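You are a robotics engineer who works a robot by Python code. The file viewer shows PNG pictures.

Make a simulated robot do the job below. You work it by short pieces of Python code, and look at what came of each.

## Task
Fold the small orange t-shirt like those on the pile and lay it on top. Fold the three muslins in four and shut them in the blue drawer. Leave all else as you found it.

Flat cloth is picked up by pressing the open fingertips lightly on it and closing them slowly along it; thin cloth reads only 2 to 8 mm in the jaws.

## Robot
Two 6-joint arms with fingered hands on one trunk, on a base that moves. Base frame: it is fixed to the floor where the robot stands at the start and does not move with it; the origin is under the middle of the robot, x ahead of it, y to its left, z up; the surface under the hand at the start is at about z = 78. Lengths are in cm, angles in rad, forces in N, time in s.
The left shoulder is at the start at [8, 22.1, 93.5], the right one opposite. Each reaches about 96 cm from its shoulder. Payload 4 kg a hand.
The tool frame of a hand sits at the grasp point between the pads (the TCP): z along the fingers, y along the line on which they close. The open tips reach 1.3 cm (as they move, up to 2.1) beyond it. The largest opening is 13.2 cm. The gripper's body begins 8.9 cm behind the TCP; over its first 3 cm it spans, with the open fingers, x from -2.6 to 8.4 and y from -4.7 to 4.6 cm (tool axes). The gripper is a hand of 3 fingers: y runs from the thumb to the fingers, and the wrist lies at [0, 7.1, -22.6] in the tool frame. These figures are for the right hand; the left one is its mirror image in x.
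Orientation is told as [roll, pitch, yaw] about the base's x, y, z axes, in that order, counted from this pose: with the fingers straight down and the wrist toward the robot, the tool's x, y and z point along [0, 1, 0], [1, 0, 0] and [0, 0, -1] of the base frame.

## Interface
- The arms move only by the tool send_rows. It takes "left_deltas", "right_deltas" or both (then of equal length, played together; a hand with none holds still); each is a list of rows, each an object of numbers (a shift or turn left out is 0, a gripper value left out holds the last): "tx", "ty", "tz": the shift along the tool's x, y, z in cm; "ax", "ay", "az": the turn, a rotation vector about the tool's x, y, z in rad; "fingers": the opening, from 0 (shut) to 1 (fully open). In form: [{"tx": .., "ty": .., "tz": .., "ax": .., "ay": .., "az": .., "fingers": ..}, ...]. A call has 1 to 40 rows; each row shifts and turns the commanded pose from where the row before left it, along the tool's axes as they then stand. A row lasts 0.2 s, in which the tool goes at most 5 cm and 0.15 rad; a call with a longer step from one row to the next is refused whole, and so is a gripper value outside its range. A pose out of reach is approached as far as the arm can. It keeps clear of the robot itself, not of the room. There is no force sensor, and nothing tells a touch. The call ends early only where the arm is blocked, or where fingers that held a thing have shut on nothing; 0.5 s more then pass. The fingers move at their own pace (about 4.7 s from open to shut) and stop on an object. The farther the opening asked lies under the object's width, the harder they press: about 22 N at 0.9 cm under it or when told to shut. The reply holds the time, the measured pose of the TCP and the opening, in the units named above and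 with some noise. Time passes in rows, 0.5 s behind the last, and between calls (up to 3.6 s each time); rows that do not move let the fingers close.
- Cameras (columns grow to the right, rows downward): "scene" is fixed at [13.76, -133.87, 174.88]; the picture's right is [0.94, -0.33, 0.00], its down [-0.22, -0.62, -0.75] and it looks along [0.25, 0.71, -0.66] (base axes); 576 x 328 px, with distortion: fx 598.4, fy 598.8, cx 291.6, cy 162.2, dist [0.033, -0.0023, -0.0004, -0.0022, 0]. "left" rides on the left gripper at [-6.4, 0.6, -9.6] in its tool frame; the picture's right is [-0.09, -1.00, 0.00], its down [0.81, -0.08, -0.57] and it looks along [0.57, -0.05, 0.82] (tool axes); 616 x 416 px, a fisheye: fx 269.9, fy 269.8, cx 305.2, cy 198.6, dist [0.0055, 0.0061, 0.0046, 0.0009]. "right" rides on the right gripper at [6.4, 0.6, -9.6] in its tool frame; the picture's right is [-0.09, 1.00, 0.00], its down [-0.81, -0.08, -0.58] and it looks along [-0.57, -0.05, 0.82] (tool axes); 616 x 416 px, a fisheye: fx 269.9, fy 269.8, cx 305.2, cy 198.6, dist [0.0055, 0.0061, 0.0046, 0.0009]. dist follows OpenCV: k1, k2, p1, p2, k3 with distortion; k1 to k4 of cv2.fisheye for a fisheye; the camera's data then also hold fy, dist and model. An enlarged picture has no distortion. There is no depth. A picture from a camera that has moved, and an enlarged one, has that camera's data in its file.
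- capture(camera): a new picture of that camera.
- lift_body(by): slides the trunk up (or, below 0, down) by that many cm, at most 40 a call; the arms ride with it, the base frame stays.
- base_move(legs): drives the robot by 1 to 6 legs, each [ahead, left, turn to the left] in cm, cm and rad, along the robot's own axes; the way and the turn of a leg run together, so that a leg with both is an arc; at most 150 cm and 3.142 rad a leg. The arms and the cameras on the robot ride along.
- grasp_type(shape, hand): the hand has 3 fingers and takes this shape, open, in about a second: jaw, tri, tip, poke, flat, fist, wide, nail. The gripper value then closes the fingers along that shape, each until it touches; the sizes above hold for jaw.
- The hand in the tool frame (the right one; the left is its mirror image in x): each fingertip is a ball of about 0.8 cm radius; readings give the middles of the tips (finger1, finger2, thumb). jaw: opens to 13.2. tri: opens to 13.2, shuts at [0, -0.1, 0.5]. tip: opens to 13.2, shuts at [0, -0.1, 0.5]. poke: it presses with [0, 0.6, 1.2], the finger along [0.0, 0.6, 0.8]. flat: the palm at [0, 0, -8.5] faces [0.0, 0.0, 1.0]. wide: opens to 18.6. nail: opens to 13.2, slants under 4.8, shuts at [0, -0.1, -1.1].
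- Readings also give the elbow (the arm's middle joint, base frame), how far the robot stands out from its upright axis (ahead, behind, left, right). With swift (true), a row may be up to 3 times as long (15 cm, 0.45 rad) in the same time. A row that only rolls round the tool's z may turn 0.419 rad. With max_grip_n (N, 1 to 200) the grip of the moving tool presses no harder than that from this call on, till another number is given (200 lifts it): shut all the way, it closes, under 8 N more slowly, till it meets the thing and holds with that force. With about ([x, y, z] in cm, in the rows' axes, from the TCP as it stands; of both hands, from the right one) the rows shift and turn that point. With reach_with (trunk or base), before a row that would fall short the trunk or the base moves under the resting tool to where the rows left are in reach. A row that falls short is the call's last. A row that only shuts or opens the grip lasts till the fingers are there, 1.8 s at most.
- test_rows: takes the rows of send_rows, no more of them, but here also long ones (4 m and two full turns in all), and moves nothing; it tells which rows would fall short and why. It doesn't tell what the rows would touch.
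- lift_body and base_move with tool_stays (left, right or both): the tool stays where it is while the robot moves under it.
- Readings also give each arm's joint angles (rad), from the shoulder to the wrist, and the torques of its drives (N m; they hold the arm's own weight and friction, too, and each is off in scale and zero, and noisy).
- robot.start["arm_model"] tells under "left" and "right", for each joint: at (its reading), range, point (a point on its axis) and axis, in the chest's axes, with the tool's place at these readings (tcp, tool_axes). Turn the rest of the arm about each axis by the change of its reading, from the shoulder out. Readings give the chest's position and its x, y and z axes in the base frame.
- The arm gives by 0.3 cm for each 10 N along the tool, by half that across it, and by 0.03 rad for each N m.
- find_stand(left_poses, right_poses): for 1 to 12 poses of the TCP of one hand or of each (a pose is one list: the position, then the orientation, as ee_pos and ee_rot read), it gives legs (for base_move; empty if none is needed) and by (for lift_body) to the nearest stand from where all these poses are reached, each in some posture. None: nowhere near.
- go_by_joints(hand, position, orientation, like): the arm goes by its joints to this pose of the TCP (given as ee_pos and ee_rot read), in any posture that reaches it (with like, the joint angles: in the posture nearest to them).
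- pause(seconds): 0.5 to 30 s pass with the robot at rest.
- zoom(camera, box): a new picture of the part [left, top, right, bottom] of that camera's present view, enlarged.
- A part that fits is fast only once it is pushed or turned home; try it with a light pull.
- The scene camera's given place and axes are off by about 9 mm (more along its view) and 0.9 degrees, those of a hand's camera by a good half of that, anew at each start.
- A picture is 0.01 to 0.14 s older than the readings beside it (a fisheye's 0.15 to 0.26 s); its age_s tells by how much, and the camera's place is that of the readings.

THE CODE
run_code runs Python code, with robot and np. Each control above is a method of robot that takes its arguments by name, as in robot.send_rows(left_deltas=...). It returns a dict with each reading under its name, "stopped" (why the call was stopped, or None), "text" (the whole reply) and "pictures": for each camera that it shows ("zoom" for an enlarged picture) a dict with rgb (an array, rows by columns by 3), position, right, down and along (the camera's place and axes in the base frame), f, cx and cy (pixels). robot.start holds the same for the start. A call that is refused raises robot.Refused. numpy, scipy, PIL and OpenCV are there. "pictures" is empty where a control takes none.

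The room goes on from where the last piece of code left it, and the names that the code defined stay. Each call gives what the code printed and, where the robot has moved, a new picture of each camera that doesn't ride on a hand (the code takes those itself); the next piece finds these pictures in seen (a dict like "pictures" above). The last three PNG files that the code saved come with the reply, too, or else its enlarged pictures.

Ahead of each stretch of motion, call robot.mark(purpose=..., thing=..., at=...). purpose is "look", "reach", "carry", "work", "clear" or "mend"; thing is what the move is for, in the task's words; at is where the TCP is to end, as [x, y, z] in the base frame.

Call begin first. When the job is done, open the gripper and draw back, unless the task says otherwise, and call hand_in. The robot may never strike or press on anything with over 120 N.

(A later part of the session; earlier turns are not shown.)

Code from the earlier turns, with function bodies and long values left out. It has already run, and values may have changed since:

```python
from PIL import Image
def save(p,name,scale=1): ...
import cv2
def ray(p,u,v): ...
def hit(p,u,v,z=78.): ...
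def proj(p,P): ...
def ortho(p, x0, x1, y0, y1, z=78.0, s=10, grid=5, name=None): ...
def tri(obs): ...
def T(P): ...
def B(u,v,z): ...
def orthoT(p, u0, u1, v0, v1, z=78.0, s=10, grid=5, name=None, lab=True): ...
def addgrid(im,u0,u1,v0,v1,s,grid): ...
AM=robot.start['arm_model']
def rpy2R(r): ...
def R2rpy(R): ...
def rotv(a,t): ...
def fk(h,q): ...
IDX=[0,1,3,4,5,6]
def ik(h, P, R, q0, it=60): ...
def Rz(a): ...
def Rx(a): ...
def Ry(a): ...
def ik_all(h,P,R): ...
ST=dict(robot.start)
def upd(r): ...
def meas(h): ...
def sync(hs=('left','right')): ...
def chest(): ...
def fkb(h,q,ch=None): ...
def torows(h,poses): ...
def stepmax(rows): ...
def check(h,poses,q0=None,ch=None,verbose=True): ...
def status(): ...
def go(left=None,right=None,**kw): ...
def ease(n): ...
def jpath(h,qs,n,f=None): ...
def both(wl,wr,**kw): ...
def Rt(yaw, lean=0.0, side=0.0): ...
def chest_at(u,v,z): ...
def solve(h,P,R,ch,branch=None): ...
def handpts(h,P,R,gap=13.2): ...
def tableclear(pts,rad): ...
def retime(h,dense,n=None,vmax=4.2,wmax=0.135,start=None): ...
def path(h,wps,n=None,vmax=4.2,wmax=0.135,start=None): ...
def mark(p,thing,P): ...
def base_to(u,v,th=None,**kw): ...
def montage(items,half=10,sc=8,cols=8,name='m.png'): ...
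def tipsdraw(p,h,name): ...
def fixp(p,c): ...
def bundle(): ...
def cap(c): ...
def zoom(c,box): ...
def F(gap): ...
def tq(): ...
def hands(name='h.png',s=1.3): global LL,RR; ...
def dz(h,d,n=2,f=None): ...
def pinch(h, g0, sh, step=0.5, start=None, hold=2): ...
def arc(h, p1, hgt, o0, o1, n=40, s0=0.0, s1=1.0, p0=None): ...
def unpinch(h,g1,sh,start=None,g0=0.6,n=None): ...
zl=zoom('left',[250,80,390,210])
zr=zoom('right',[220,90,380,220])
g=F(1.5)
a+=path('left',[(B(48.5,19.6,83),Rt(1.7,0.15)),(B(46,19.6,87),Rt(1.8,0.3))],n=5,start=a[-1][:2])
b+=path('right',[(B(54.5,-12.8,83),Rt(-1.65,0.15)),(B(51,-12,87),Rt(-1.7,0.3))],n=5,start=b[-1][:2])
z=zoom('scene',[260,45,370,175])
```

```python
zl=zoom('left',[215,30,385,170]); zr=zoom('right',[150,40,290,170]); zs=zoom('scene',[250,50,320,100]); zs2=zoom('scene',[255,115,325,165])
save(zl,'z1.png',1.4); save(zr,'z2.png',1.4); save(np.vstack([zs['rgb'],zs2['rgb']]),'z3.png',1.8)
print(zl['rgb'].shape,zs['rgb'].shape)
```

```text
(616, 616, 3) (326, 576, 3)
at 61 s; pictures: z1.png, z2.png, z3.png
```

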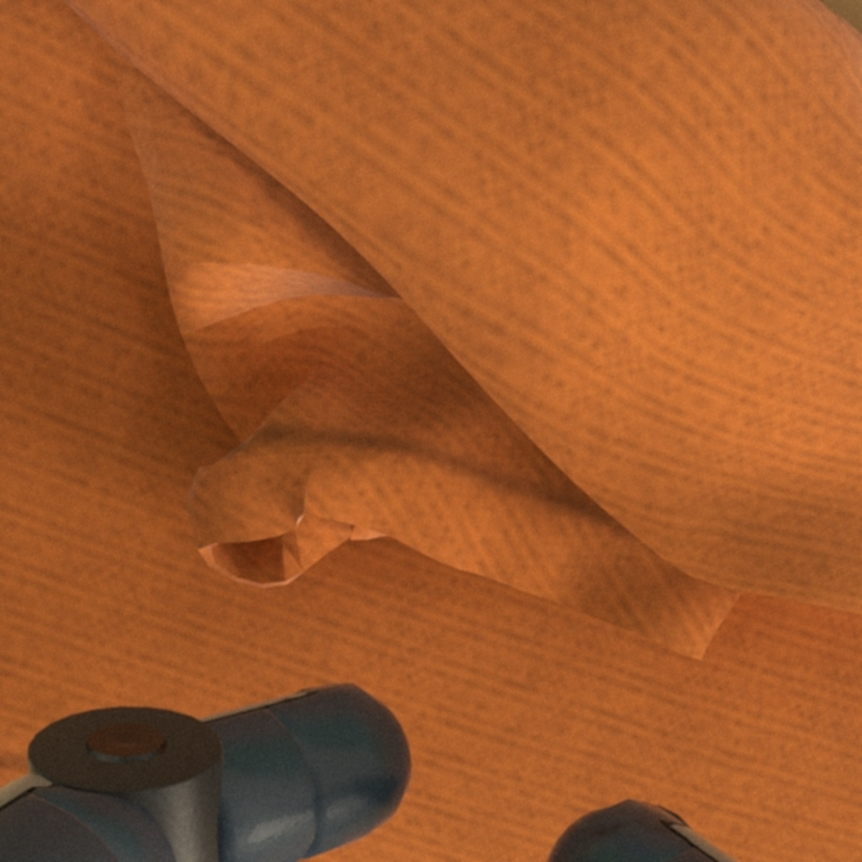

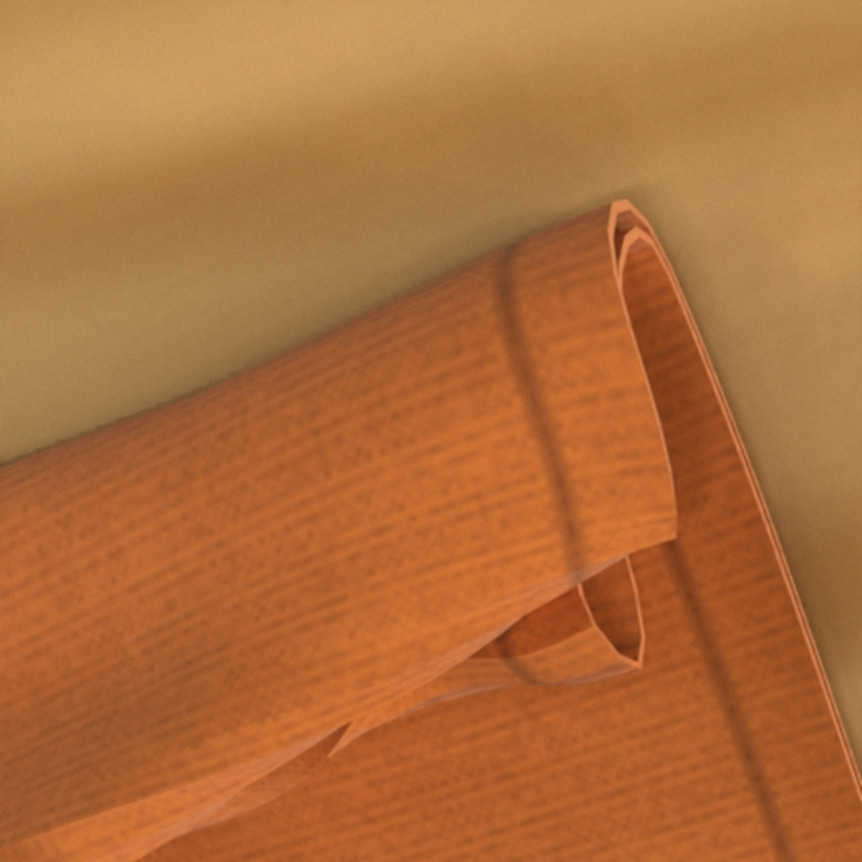

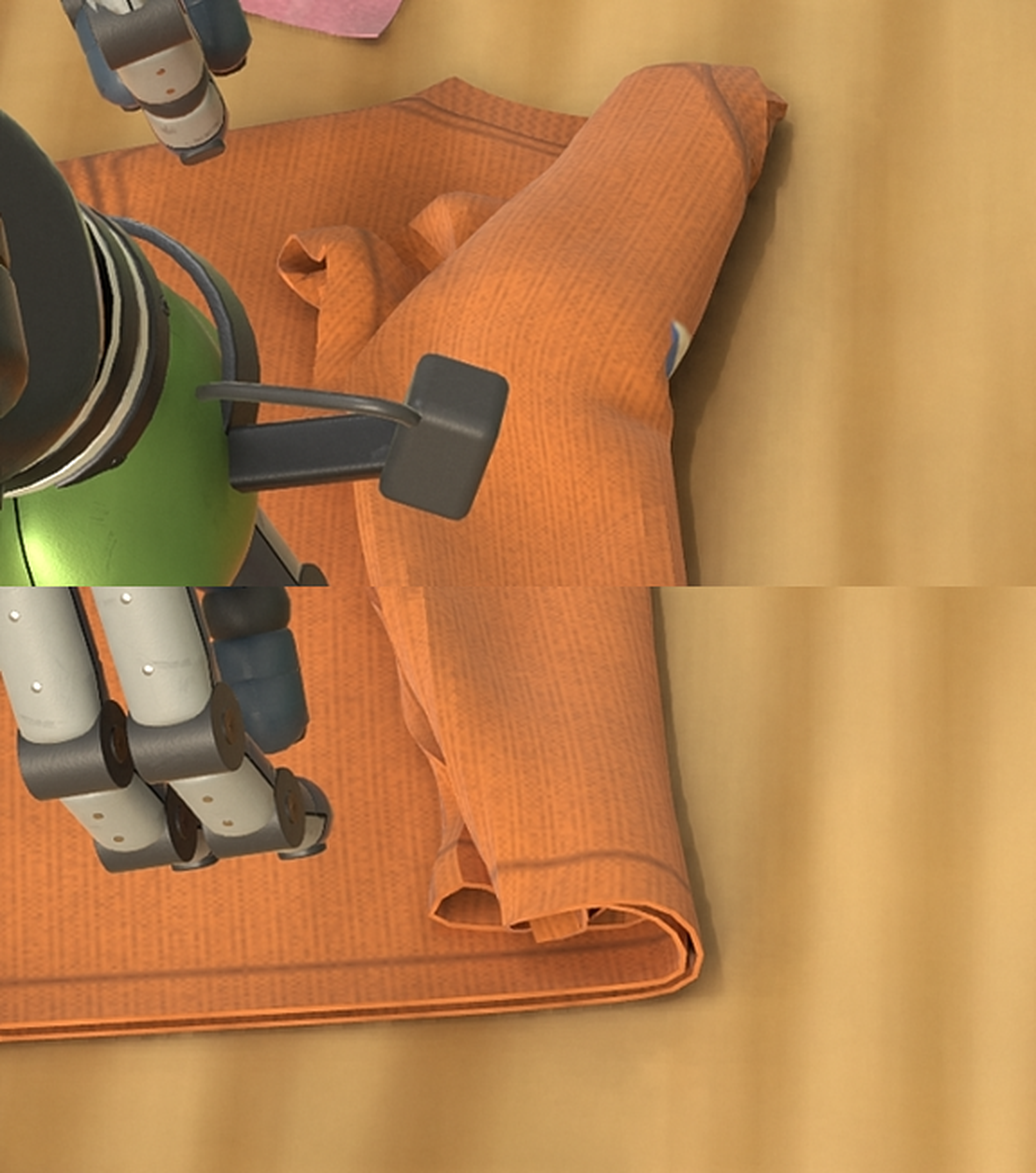

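```python
def tr(n,*obs):
    X,r=tri(list(obs)); print(n,T(X),r); return T(X)
tr('hem tip',(zr,640/1.4,666/1.4),(zs2,432/1.8,(912-587)/1.8))
tr('rolled edge at hem',(zr,676/1.4,539/1.4),(zs2,505/1.8,(925-587)/1.8))
tr('loop',(zr,620/1.4,201/1.4),(zs2,693/1.8,(925-587)/1.8))
tr('cuff a',(zl,200/1.4,548/1.4),(zs,292/1.8,233/1.8))
tr('cuff a2',(zl,282/1.4,584/1.4),(zs,279/1.8,262/1.8))
tr('cuff b',(zl,300/1.4,519/1.4),(zs,326/1.8,243/1.8))
tr('cuff lo',(zl,703/1.4,660/1.4),(RR,(900-801)/1.3,315/1.3))
a=orthoT(LL,35,65,5,35,z=80,s=24,grid=2.5); b=orthoT(RR,35,65,-20,10,z=80,s=24,grid=2.5)
Image.fromarray(np.hstack([a,b])).save('o1.png')
```

```text
hem tip [54.29 -7.67 79.17] [0.01 0.01]
rolled edge at hem [55.86 -8.81 79.8 ] [0.04 0.04]
loop [59.8  -9.28 80.22] [0.06 0.06]
cuff a [48.2  23.65 79.93] [0.02 0.02]
cuff a2 [48.   22.38 79.93] [0.06 0.06]
cuff b [49.07 22.33 80.52] [0.04 0.04]
cuff lo [48.69 15.55 79.25] [0.08 0.08]
at 61 s; pictures: o1.png
```

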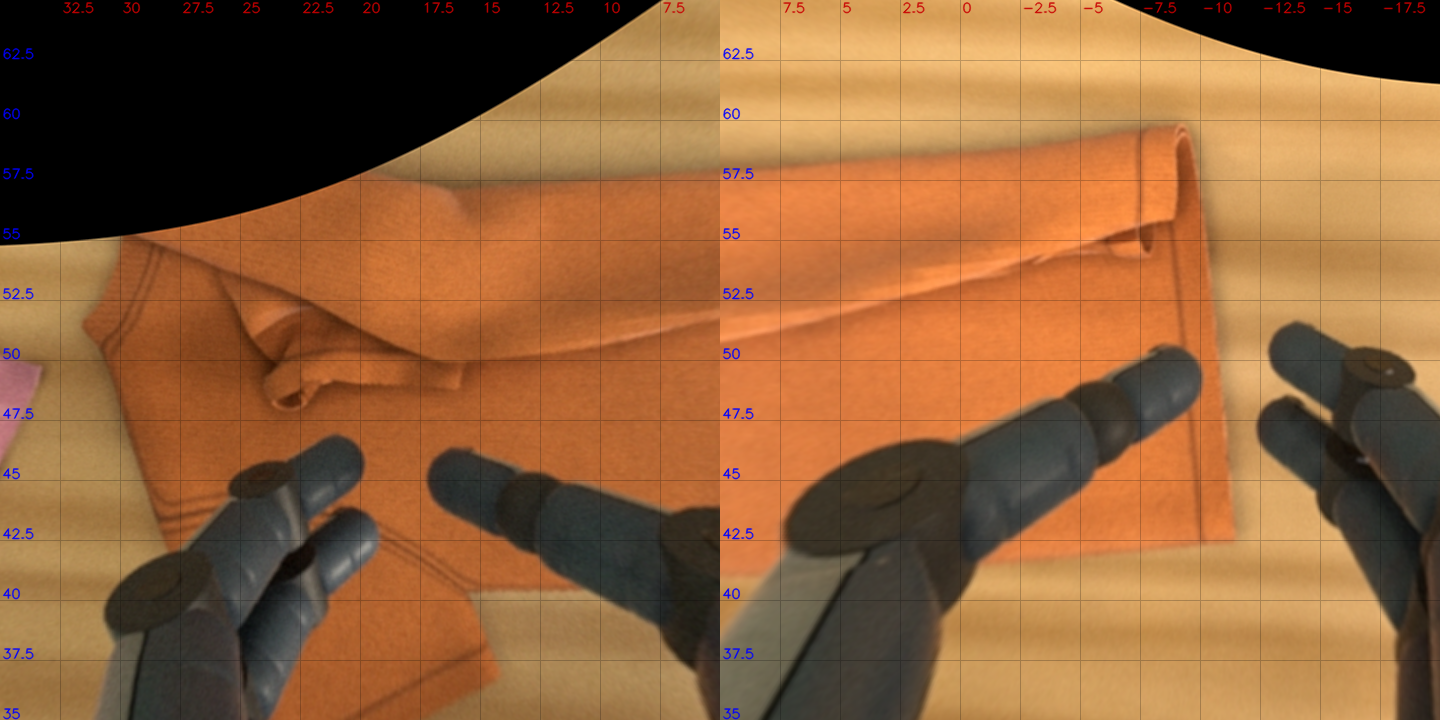

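```python
g=F(4.5)
a=path('left',[(B(51.5,16,84.5),Rt(1.68,0.05),g),(B(52.4,15,82.6),Rt(1.66,0.0),g),(B(52.4,15,81.3),Rt(1.66,0.0),g)],n=8)
b=path('right',[(B(55.5,-5,84.5),Rt(-1.5,0.05),g),(B(56.7,-3.4,82.4),Rt(-1.45,0.0),g),(B(56.7,-3.4,81.1),Rt(-1.45,0.0),g)],n=8)
a+=path('left',[(B(58,15.4,81.0),Rt(1.66)),(B(65.5,16,80.7),Rt(1.66))],n=11,start=a[-1][:2])
b+=path('right',[(B(61,-3.1,80.85),Rt(-1.45)),(B(66.3,-2.7,80.6),Rt(-1.45))],n=11,start=b[-1][:2])
check('left',a); check('right',b)
mark('mend','orange t-shirt',B(65.5,16,80.7))
r=go(left=a,right=b); status()
hands('h0.png')
z=zoom('scene',[260,45,370,175]); save(z,'z0.png',2)
```

```text
left maxerr 0.02 margins [1.69 0.69 0.13 2.18 0.3  0.98] dq 0.09 elbow zmin 95.8 qend [-0.1   0.23  0.    1.61  0.68 -1.65  1.89]
right maxerr 0.02 margins [1.71 0.87 0.25 2.13 0.17 1.15] dq 0.10 elbow zmin 95.8 qend [-0.14  0.3   0.    1.51  0.71 -1.74  1.73]
left T [65.52 15.98 80.64] err [ 0.02 -0.02 -0.06] rot err 0.003 gap 4.45 q [-0.1   0.22  0.    1.63  0.68 -1.66  1.9 ]
right T [66.32 -2.68 80.54] err [ 0.02  0.02 -0.06] rot err 0.003 gap 4.27 q [-0.14  0.29  0.    1.53  0.71 -1.75  1.74]
t 64.7 chest [ 11.4    5.88 133.47] stopped None
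at 65 s; pictures: scene, h0.png, z0.png
```

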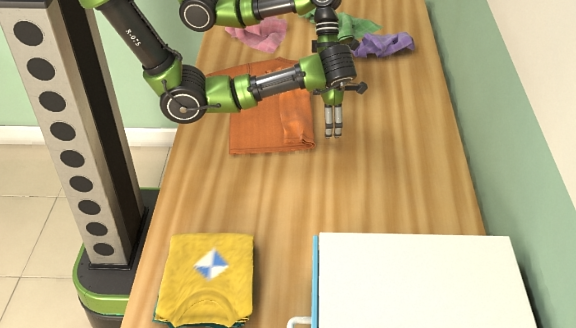

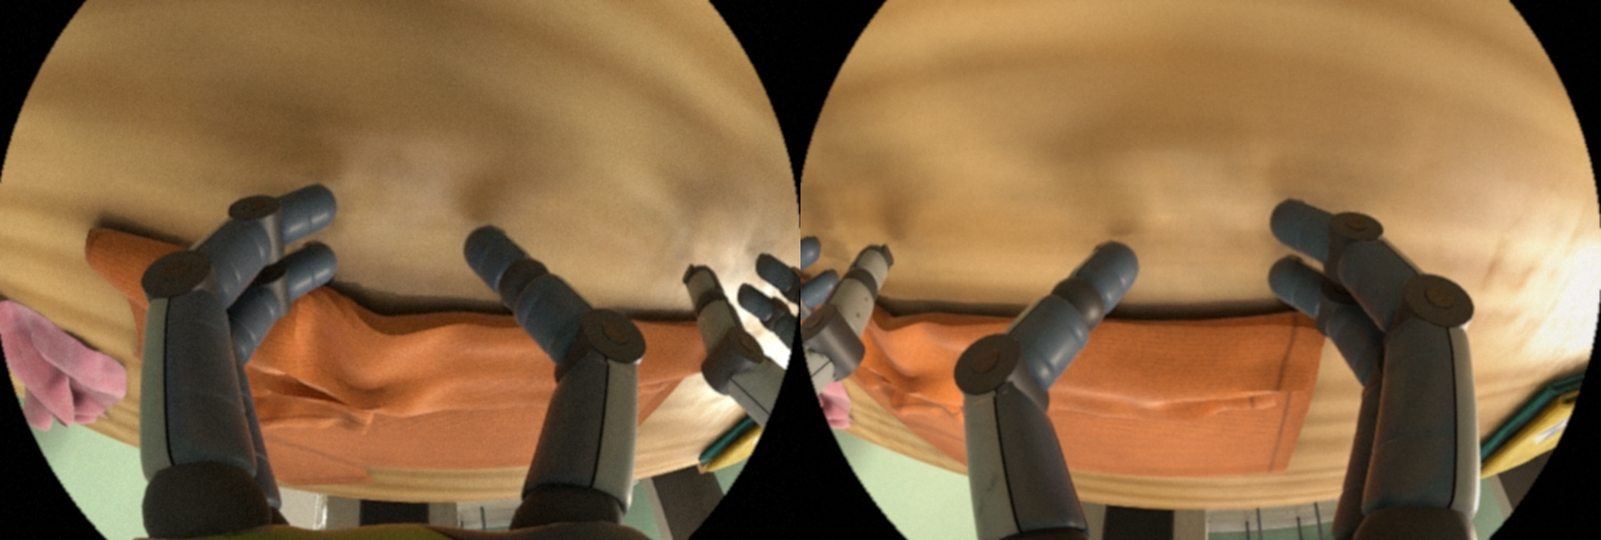

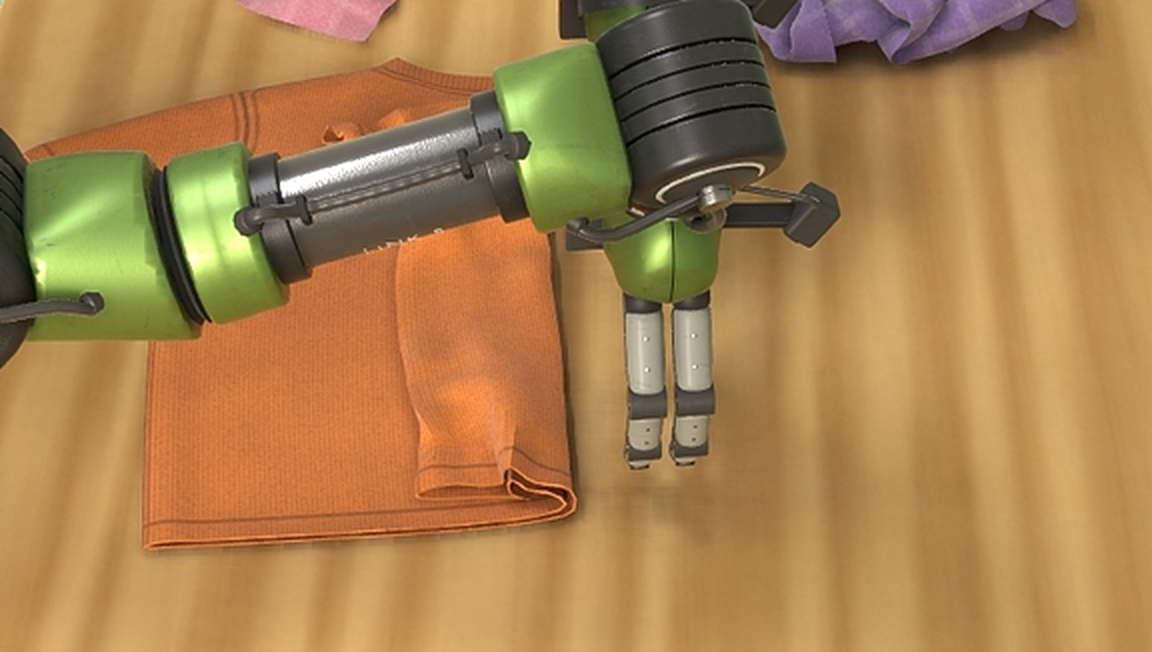

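```python
a=path('left',[(B(65.5,16,84),Rt(1.66,0.1)),(B(60,16,88),Rt(1.66,0.3))],n=6)
b=path('right',[(B(66.3,-2.7,83.5),Rt(-1.45,0.1)),(B(60,-4,87.5),Rt(-1.5,0.3))],n=6)
check('left',a); check('right',b)
mark('mend','orange t-shirt',B(60,16,88))
r=go(left=a,right=b); status()
hands('h0.png')
z=zoom('scene',[260,45,370,175]); save(z,'z0.png',2)
a=orthoT(LL,35,70,0,35,z=79.5,s=21,grid=2.5); b=orthoT(RR,35,70,-17.5,17.5,z=79.5,s=21,grid=2.5)
Image.fromarray(np.hstack([a,b])).save('o1.png')
```

```text
left maxerr 0.02 margins [1.73 1.11 0.44 2.18 0.35 1.1 ] dq 0.13 elbow zmin 95.8 qend [-0.14 -0.04  0.    2.13  0.63 -1.6   1.88]
right maxerr 0.02 margins [1.72 1.14 0.48 2.15 0.26 1.24] dq 0.14 elbow zmin 96.0 qend [-0.15 -0.01  0.    2.09  0.66 -1.69  1.75]
left T [59.99 16.02 87.93] err [-0.01  0.02 -0.07] rot err 0.004 gap 4.45 q [-0.14 -0.04  0.    2.13  0.63 -1.6   1.87]
right T [60.05 -4.04 87.43] err [ 0.05 -0.04 -0.07] rot err 0.005 gap 4.27 q [-0.15 -0.01  0.    2.09  0.66 -1.7   1.75]
t 66.7 chest [ 11.27   5.88 133.47] stopped None
at 67 s; pictures: scene, h0.png, z0.png, o1.png
```

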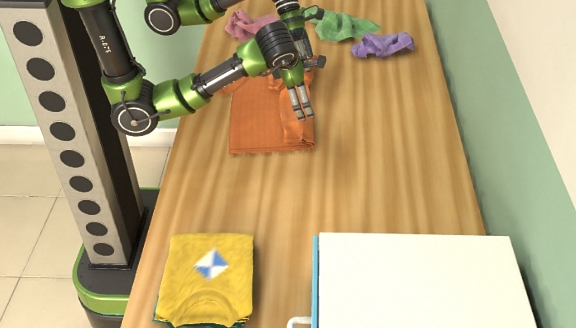

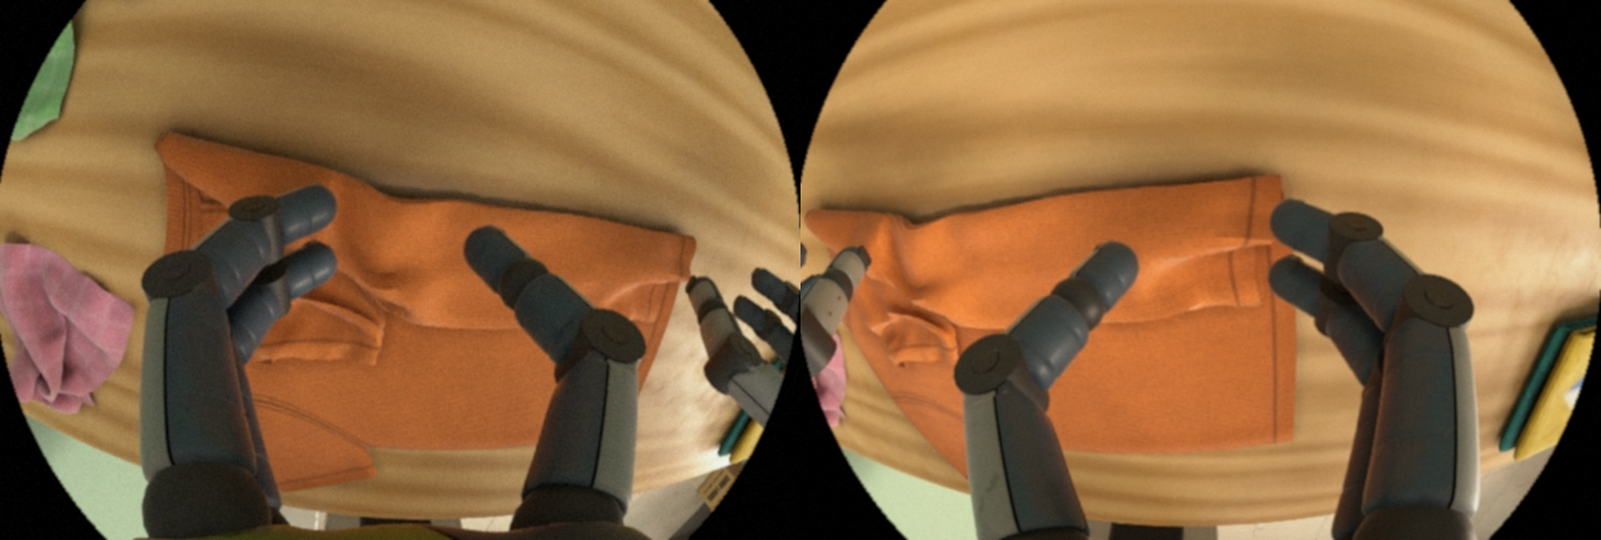

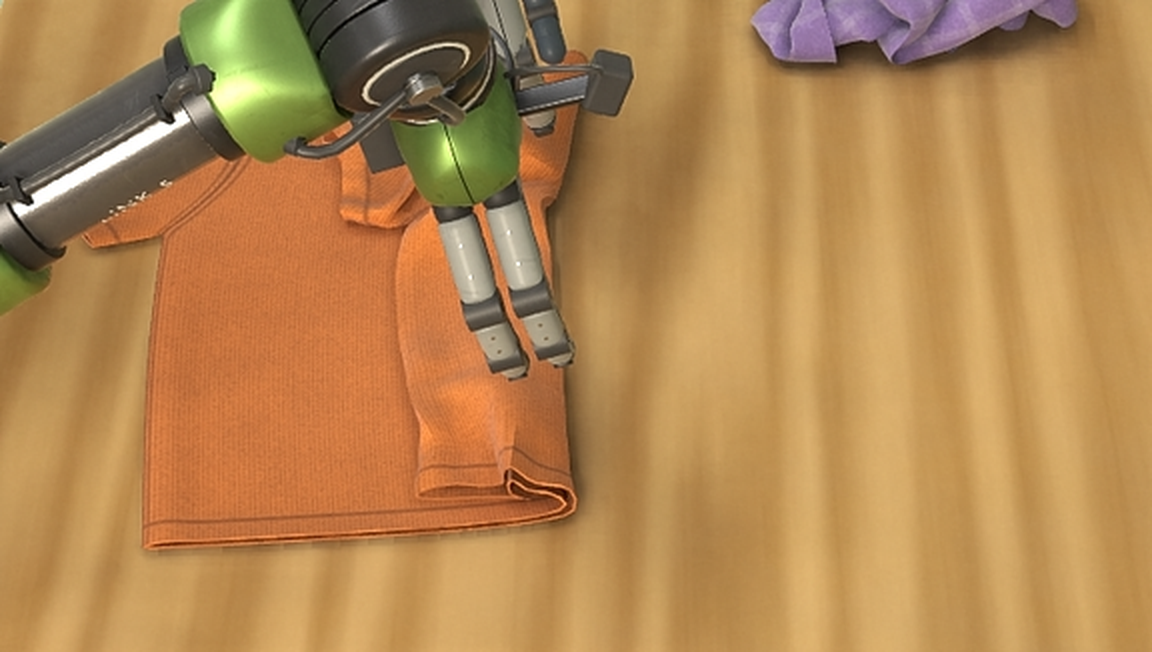

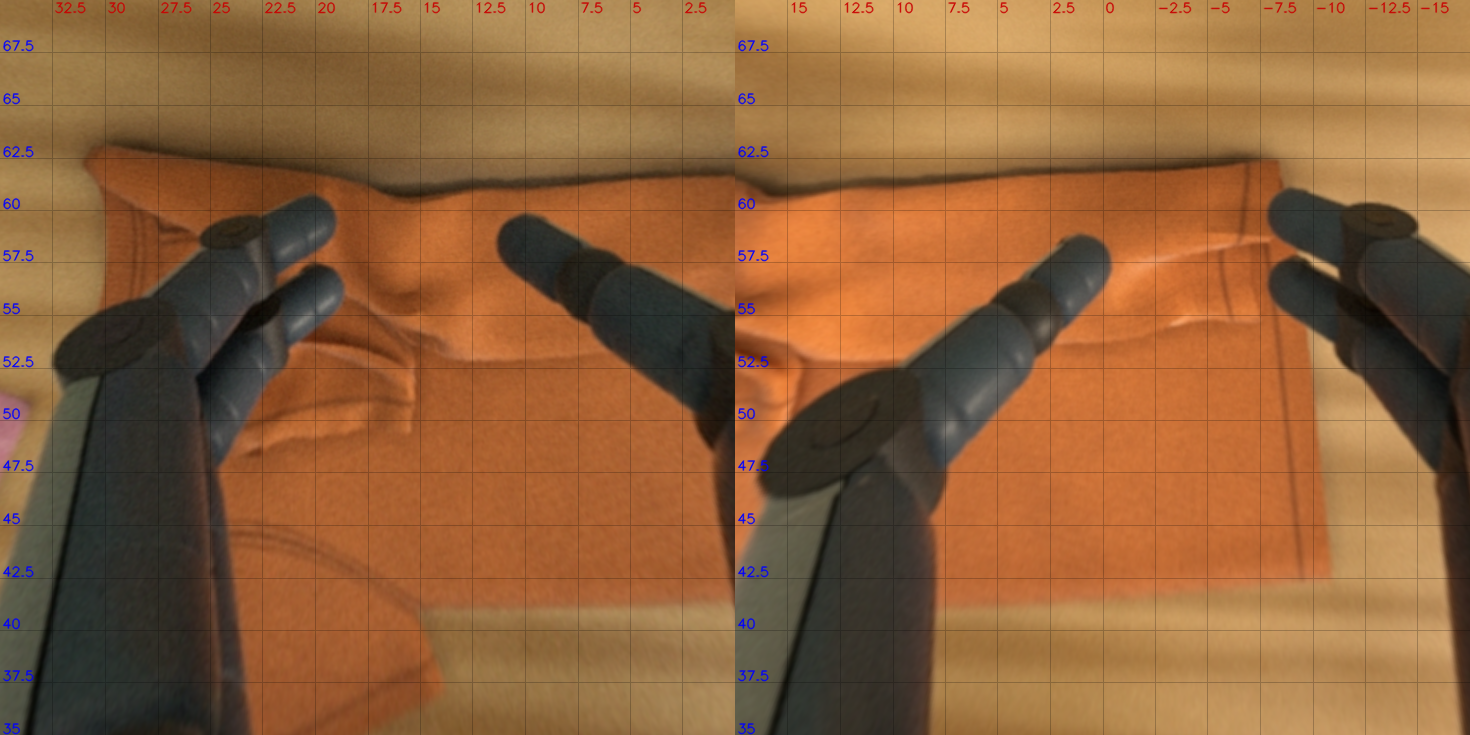

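```python
g=F(4.5)
a=path('left',[(B(56.2,17.5,84),Rt(1.55,0.05),g),(B(55.8,17.8,82.3),Rt(1.5,0.0),g),(B(55.8,17.8,80.8),Rt(1.5,0.0),g)],n=7)
b=path('right',[(B(57.8,-2.6,84),Rt(-1.4,0.05),g),(B(57.7,-2.2,82.2),Rt(-1.35,0.0),g),(B(57.7,-2.2,80.55),Rt(-1.35,0.0),g)],n=7)
a+=path('left',[(B(60,18.0,80.65),Rt(1.5)),(B(65.0,18.3,80.45),Rt(1.5))],n=9,start=a[-1][:2])
b+=path('right',[(B(62,-2.3,80.45),Rt(-1.35)),(B(66.6,-2.3,80.35),Rt(-1.35))],n=9,start=b[-1][:2])
a+=path('left',[(B(65.5,18.3,83.5),Rt(1.55,0.1)),(B(60,17,89),Rt(1.7,0.3),F(6))],n=6,start=a[-1][:2])
b+=path('right',[(B(67,-2.3,83.5),Rt(-1.4,0.1)),(B(60,-6,88),Rt(-1.6,0.3),F(6))],n=6,start=b[-1][:2])
check('left',a); check('right',b)
mark('mend','orange t-shirt',B(65,18.3,80.45))
r=go(left=a,right=b); status()
def look(u0=35,u1=70,vl=(0,35),vr=(-17.5,17.5),zz=79.5,box=(260,45,370,175)):
    global z
    hands('h0.png')
    z=zoom('scene',box); save(z,'z0.png',2)
    s=735/(u1-u0)
    a=orthoT(LL,u0,u1,*vl,z=zz,s=s,grid=2.5); b=orthoT(RR,u0,u1,*vr,z=zz,s=s,grid=2.5)
    Image.fromarray(np.hstack([a,b])).save('o1.png')
look()
```

```text
left maxerr 0.02 margins [1.73 1.11 0.41 2.14 0.18 1.1 ] dq 0.14 elbow zmin 95.9 qend [-0.11 -0.04  0.    2.15  0.64 -1.61  1.9 ]
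right maxerr 0.01 margins [1.69 1.12 0.45 2.13 0.15 1.2 ] dq 0.16 elbow zmin 95.9 qend [-0.1  -0.03  0.    2.11  0.67 -1.67  1.79]
left T [60.1  17.   88.93] err [ 0.1  -0.   -0.07] rot err 0.002 gap 5.97 q [-0.11 -0.04  0.    2.16  0.64 -1.61  1.9 ]
right T [60.04 -5.96 87.93] err [ 0.04  0.04 -0.07] rot err 0.004 gap 5.92 q [-0.1  -0.03  0.    2.12  0.67 -1.66  1.8 ]
t 71.6 chest [ 11.29   5.88 133.47] stopped None
at 72 s; pictures: scene, h0.png, z0.png, o1.png
```

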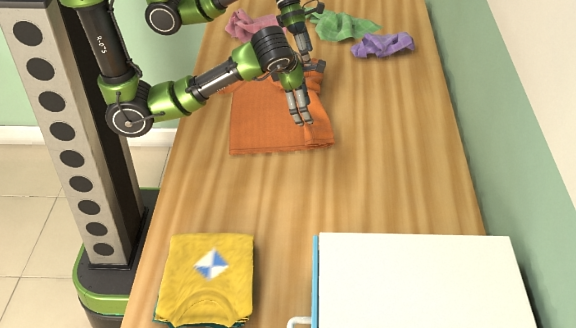

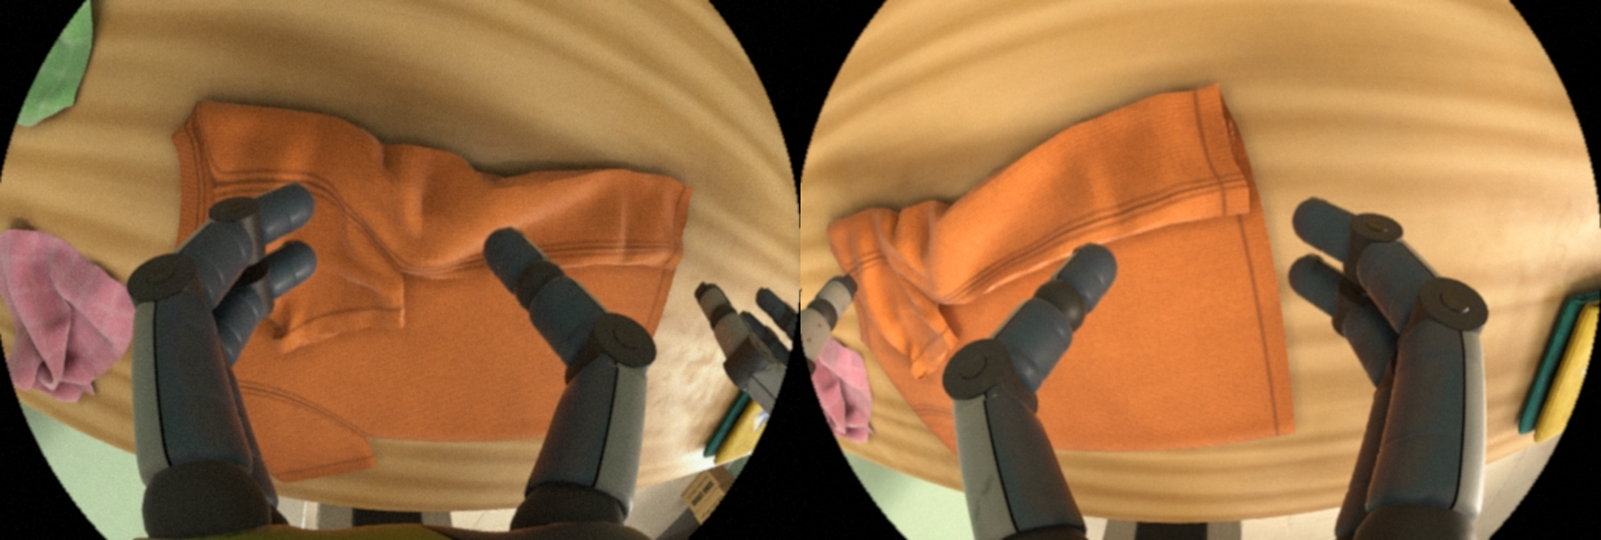

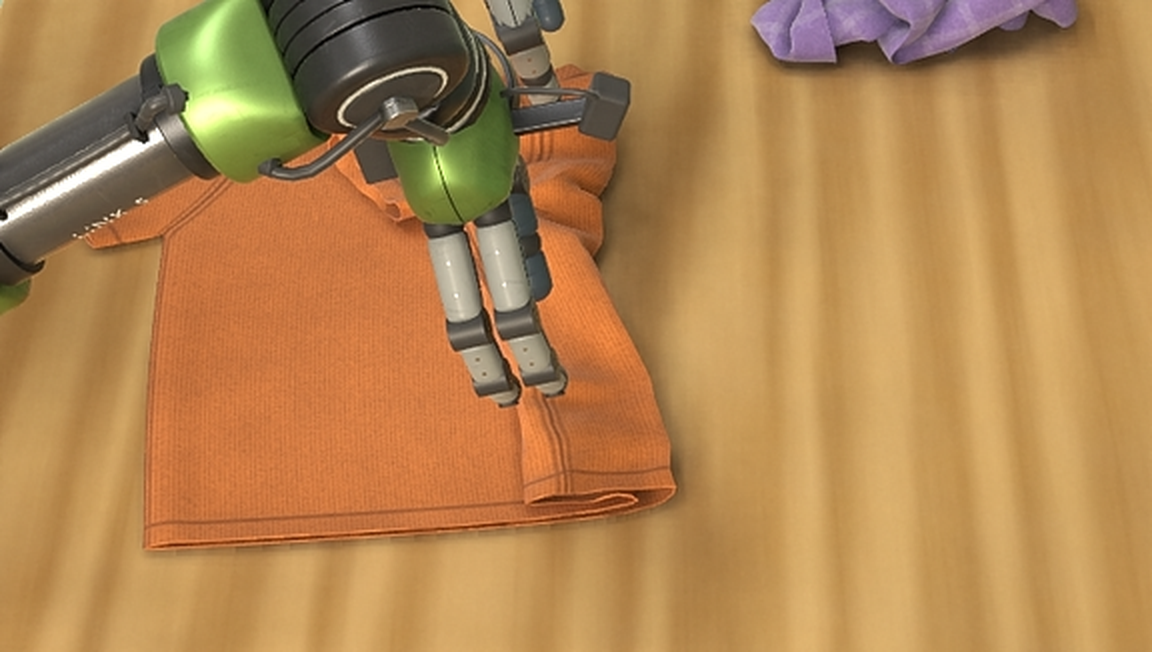

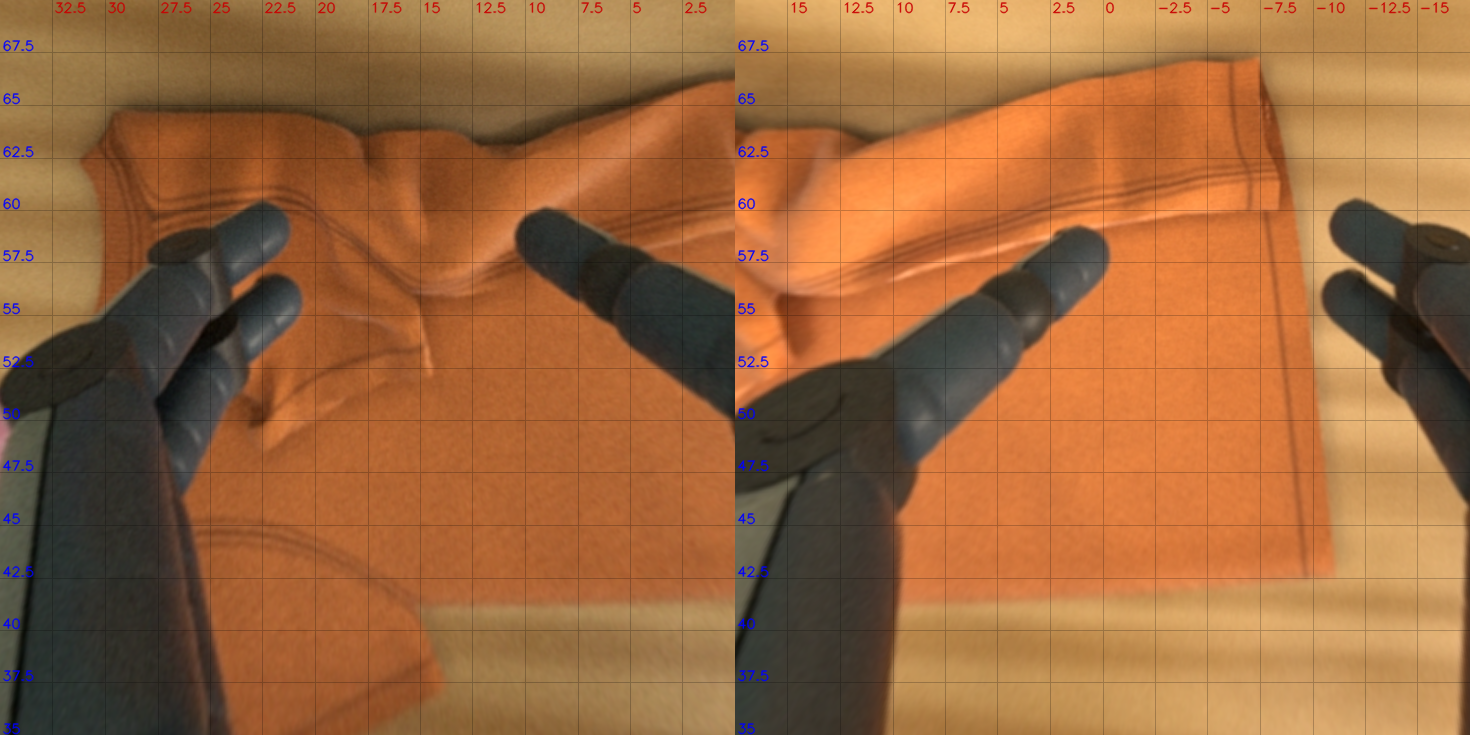

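```python
zn=zoom('scene',[195,55,295,160]); save(zn,'z0.png',1.8)
a=orthoT(LL,25,60,5,40,z=78.5,s=21,grid=2.5); b=orthoT(zn,25,60,-15,25,z=78.5,s=21,grid=2.5)
Image.fromarray(np.hstack([a,b])).save('o1.png')
def reach(h,pts,ch):
    c,C=ch; q=np.array([0,0.1,0,1.8,0.7,-1.5,1.8]); rg=np.array(AM[h]['range']); out=[]
    for u,v,zz,yaw,lean,*sd in pts:
        q,e=ik(h,C.T@(B(u,v,zz)-c),C.T@Rt(yaw,lean,*sd),q)
        m=np.minimum(q-rg[:,0],rg[:,1]-q)[IDX]; out.append('%s%.2f(j%d)'%('FAIL ' if e>0.1 else '',m.min() if e<=0.1 else e,IDX[m.argmin()]+1))
    return ' '.join(out)
for bu,zs in ((11,133.5),(11,138),(11,141),(3,133.5),(3,138)):
    ch=chest_at(bu,6,zs)
    print(bu,zs,'L',reach('left',[(33.5,22,79.4,1.7,0),(33.5,22,84,1.7,0.1),(38,22,87,1.7,0.1),(47,22,90,1.65,0.1),(56,22,87,1.6,-0.1),(60,22,82,1.57,-0.3)],ch))
    print(bu,zs,'R',reach('right',[(42,-8,79.4,-1.57,0),(42,-8,84,-1.57,0.1),(48,-8,85,-1.57,0),(54,-8,81,-1.57,-0.3)],ch))
```

```text
11 133.5 L 0.21(j4) 0.05(j4) 0.04(j4) 0.09(j6) FAIL 0.16(j6) 0.00(j6)
11 133.5 R 0.28(j6) 0.20(j4) 0.11(j6) 0.02(j6)
11 138 L 0.34(j4) 0.18(j4) 0.16(j4) 0.20(j6) 0.09(j6) 0.10(j6)
11 138 R 0.38(j6) 0.32(j4) 0.22(j6) 0.11(j6)
11 141 L 0.43(j4) 0.27(j4) 0.24(j4) 0.27(j6) 0.15(j6) 0.16(j6)
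11 141 R 0.45(j6) 0.40(j4) 0.29(j6) 0.17(j6)
3 133.5 L 0.32(j6) 0.18(j4) 0.20(j4) 0.09(j6) 0.05(j6) 0.09(j6)
3 133.5 R 0.24(j6) 0.21(j6) 0.11(j6) 0.07(j6)
3 138 L 0.42(j6) 0.30(j4) 0.30(j4) 0.19(j6) 0.14(j6) 0.19(j6)
3 138 R 0.34(j6) 0.32(j6) 0.21(j6) 0.16(j6)
at 72 s; pictures: z0.png, o1.png
```

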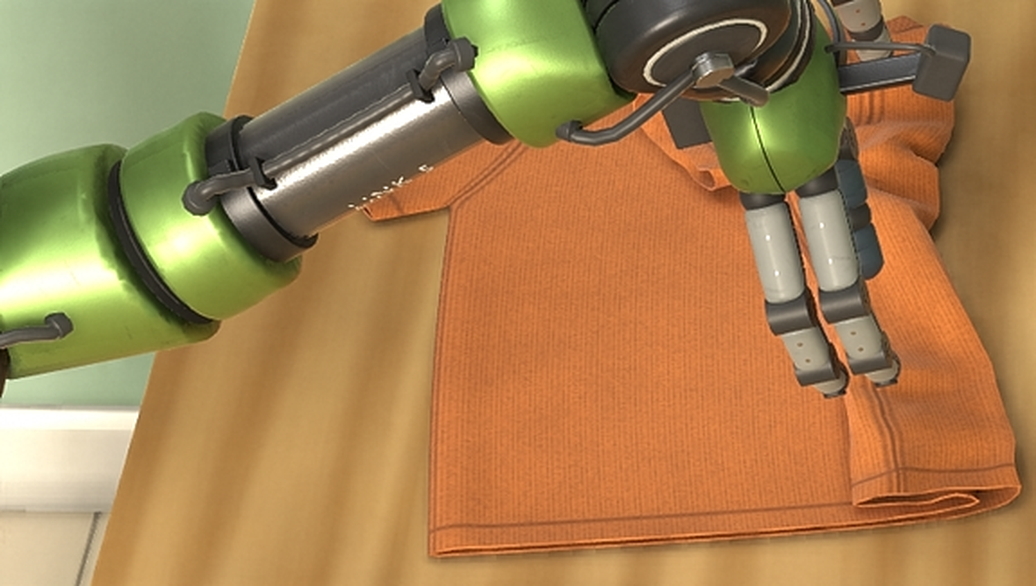

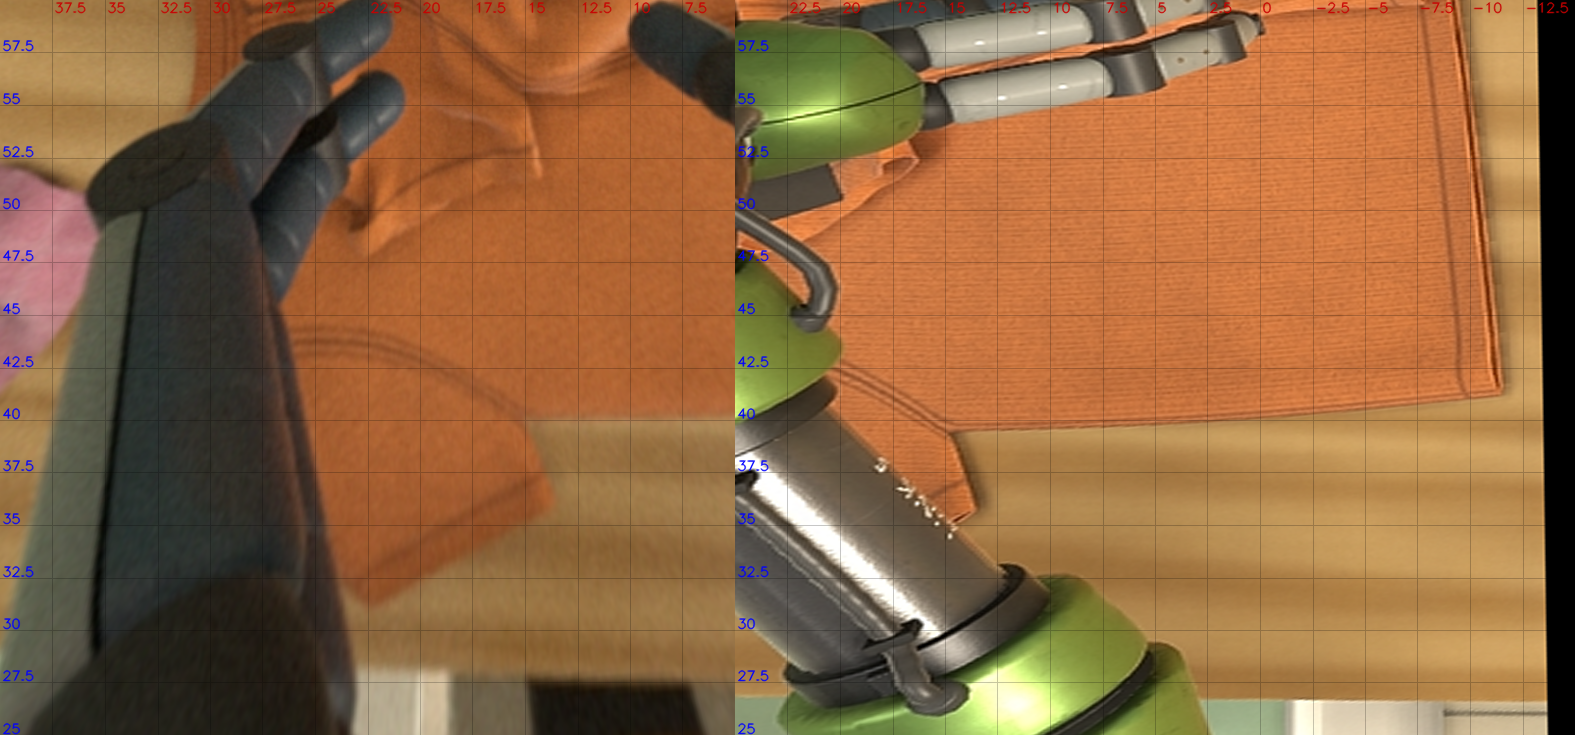

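```python
GL=(35.05,20.75,2.6); GR=(41.75,-7.7,-1.5)
ch=chest_at(11.2,5.9,140.5)
print(reach('left',[(GL[0],GL[1],84,2.6,0),(GL[0],GL[1],79.4,2.6,0),(36.8,19.7,79.4,2.6,0),(39,19.7,85,2.65,-0.15),(47,19.7,88.5,2.75,-0.45),(55,20,85,2.8,-0.7),(57.3,20,82,2.8,-0.8)],ch))
print(reach('right',[(42,-7,79.4,-1.5,0),(43,-5,83,-1.5,-0.15),(48,-5,85,-1.5,-0.45),(54.8,-4.5,81,-1.5,-0.85)],ch))
mark('reach','orange t-shirt',B(GL[0],GL[1],79.3))
upd(robot.lift_body(by=7)); sync()
wl=[(B(42,20,89),Rt(2.35,0.1),F(4.0)),(B(GL[0],GL[1],83),Rt(GL[2]),F(4.0)),(B(GL[0],GL[1],80.3),Rt(GL[2]),F(4.0))]
wr=[(B(46,-7.3,88),Rt(-1.53,0.1),F(4.0)),(B(GR[0],GR[1],83),Rt(GR[2]),F(4.0)),(B(GR[0],GR[1],80.3),Rt(GR[2]),F(4.0))]
a,b=both(wl,wr); check('left',a); check('right',b); print(len(a))
r=go(left=a,right=b); status()
hands('h0.png')
```

```text
0.11(j7) 0.14(j7) 0.09(j7) 0.07(j7) FAIL 0.72(j7) FAIL 0.83(j7) FAIL 0.26(j7)
0.42(j6) 0.25(j6) 0.01(j6) 0.06(j6)
left maxerr 0.01 margins [1.53 0.38 0.18 2.23 0.41 0.14] dq 0.20 elbow zmin 102.8 qend [-0.34 -0.76  0.    2.21  0.18 -0.77  2.86]
right maxerr 0.01 margins [1.77 0.75 0.35 2.16 0.29 1.21] dq 0.07 elbow zmin 102.8 qend [-0.07 -0.4   0.    2.03  0.7  -1.63  1.61]
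10
left T [35.19 20.86 80.36] err [0.14 0.11 0.06] rot err 0.005 gap 4.06 q [-0.34 -0.76  0.    2.21  0.18 -0.77  2.86]
right T [41.72 -7.76 80.4 ] err [-0.03 -0.06  0.1 ] rot err 0.005 gap 3.96 q [-0.07 -0.4   0.    2.04  0.7  -1.62  1.6 ]
t 76.4 chest [ 11.05   5.91 140.48] stopped None
at 76 s; pictures: scene, h0.png
```

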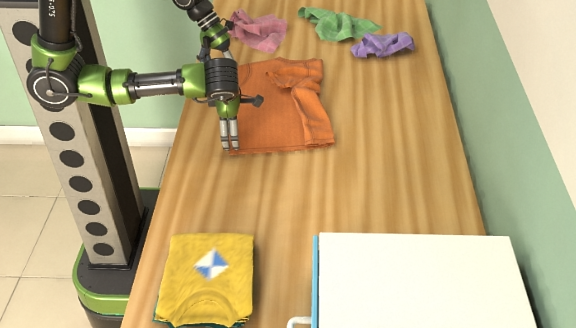

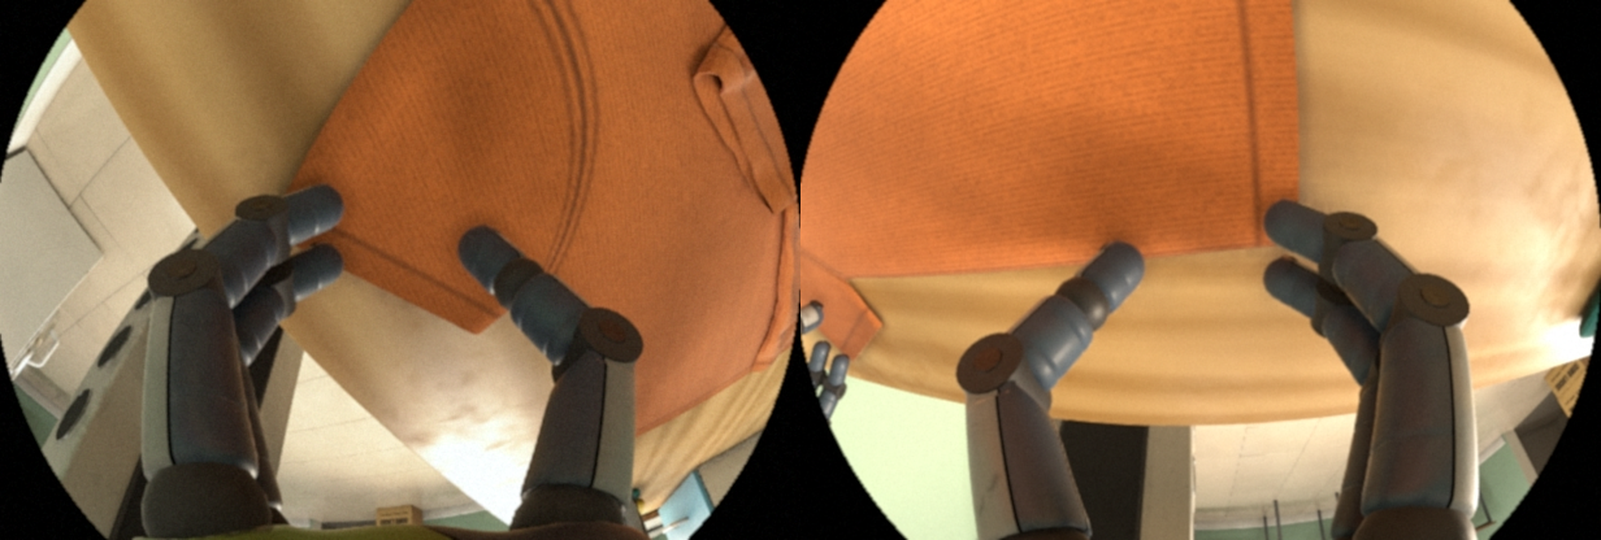

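```python
def touchov(zz=78.4,name='h0.png',hs=('left','right')):
    ims=[]
    for h in hs:
        p=cap(h); P,R=meas(h); im=np.array(Image.fromarray(p['rgb']).resize((616*2,416*2),Image.LANCZOS))
        for t in ST[h+'_fingertips']:
            X=P+R@np.array(t); X[2]=zz
            c=np.array([X+0.4*np.array([np.cos(a),np.sin(a),0]) for a in np.linspace(0,6.29,20)])
            cv2.polylines(im,[np.round(proj(p,c)*2+0.5).astype(np.int32)],True,(255,255,0),1,cv2.LINE_AA)
        ims.append(im[130:600,250:1000])
    Image.fromarray(np.hstack(ims)).save(name)
touchov()
```

```text
at 76 s; pictures: h0.png
```

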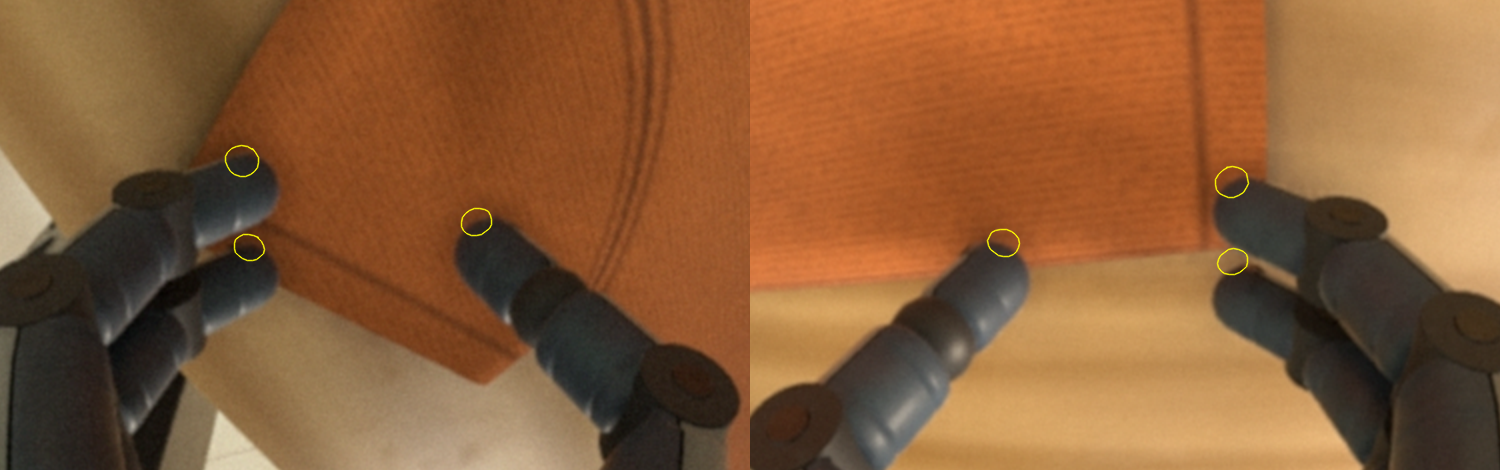

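```python
a=dz('left',-1.0,2); b=dz('right',-1.0,2)
a+=[a[-1]]; b+=[b[-1]]
a+=pinch('left',4.0,-0.9,start=a[-1][:2]); b+=pinch('right',4.0,-0.9,start=b[-1][:2])
check('left',a)
r=go(left=a,right=b); status(); tq()
hands('h0.png')
zn=zoom('scene',[195,55,295,160]); save(zn,'z0.png',1.8)
```

```text
left maxerr 0.00 margins [1.5  0.4  0.37 2.68 1.23 0.1 ] dq 0.02 elbow zmin 109.2 qend [-0.37 -0.7   0.    2.16  0.16 -0.78  2.9 ]
left T [36.69 19.9  79.42] err [0.09 0.08 0.12] rot err 0.005 gap 0.71 q [-0.37 -0.7   0.    2.17  0.15 -0.78  2.9 ]
right T [41.62 -5.92 79.4 ] err [-0.   -0.02  0.1 ] rot err 0.008 gap 0.42 q [-0.15 -0.4   0.    2.01  0.69 -1.55  1.65]
t 79.7 chest [ 11.04   5.91 140.48] stopped None
tqL [-0.61, -5.19, -0.28, 7.11, -0.18, 0.38, -0.01] tqR [0.16, 2.04, -0.24, 6.35, 0.38, 0.09, -0.02]
tipsL [[-1.24, 0.71, 0.33], [1.15, 0.7, 0.31], [0.01, -0.36, 0.08]] tipsR [[1.24, 0.67, 0.36], [-1.19, 0.23, 0.2], [-0.02, -0.27, -0.02]]
at 80 s; pictures: scene, h0.png, z0.png
```

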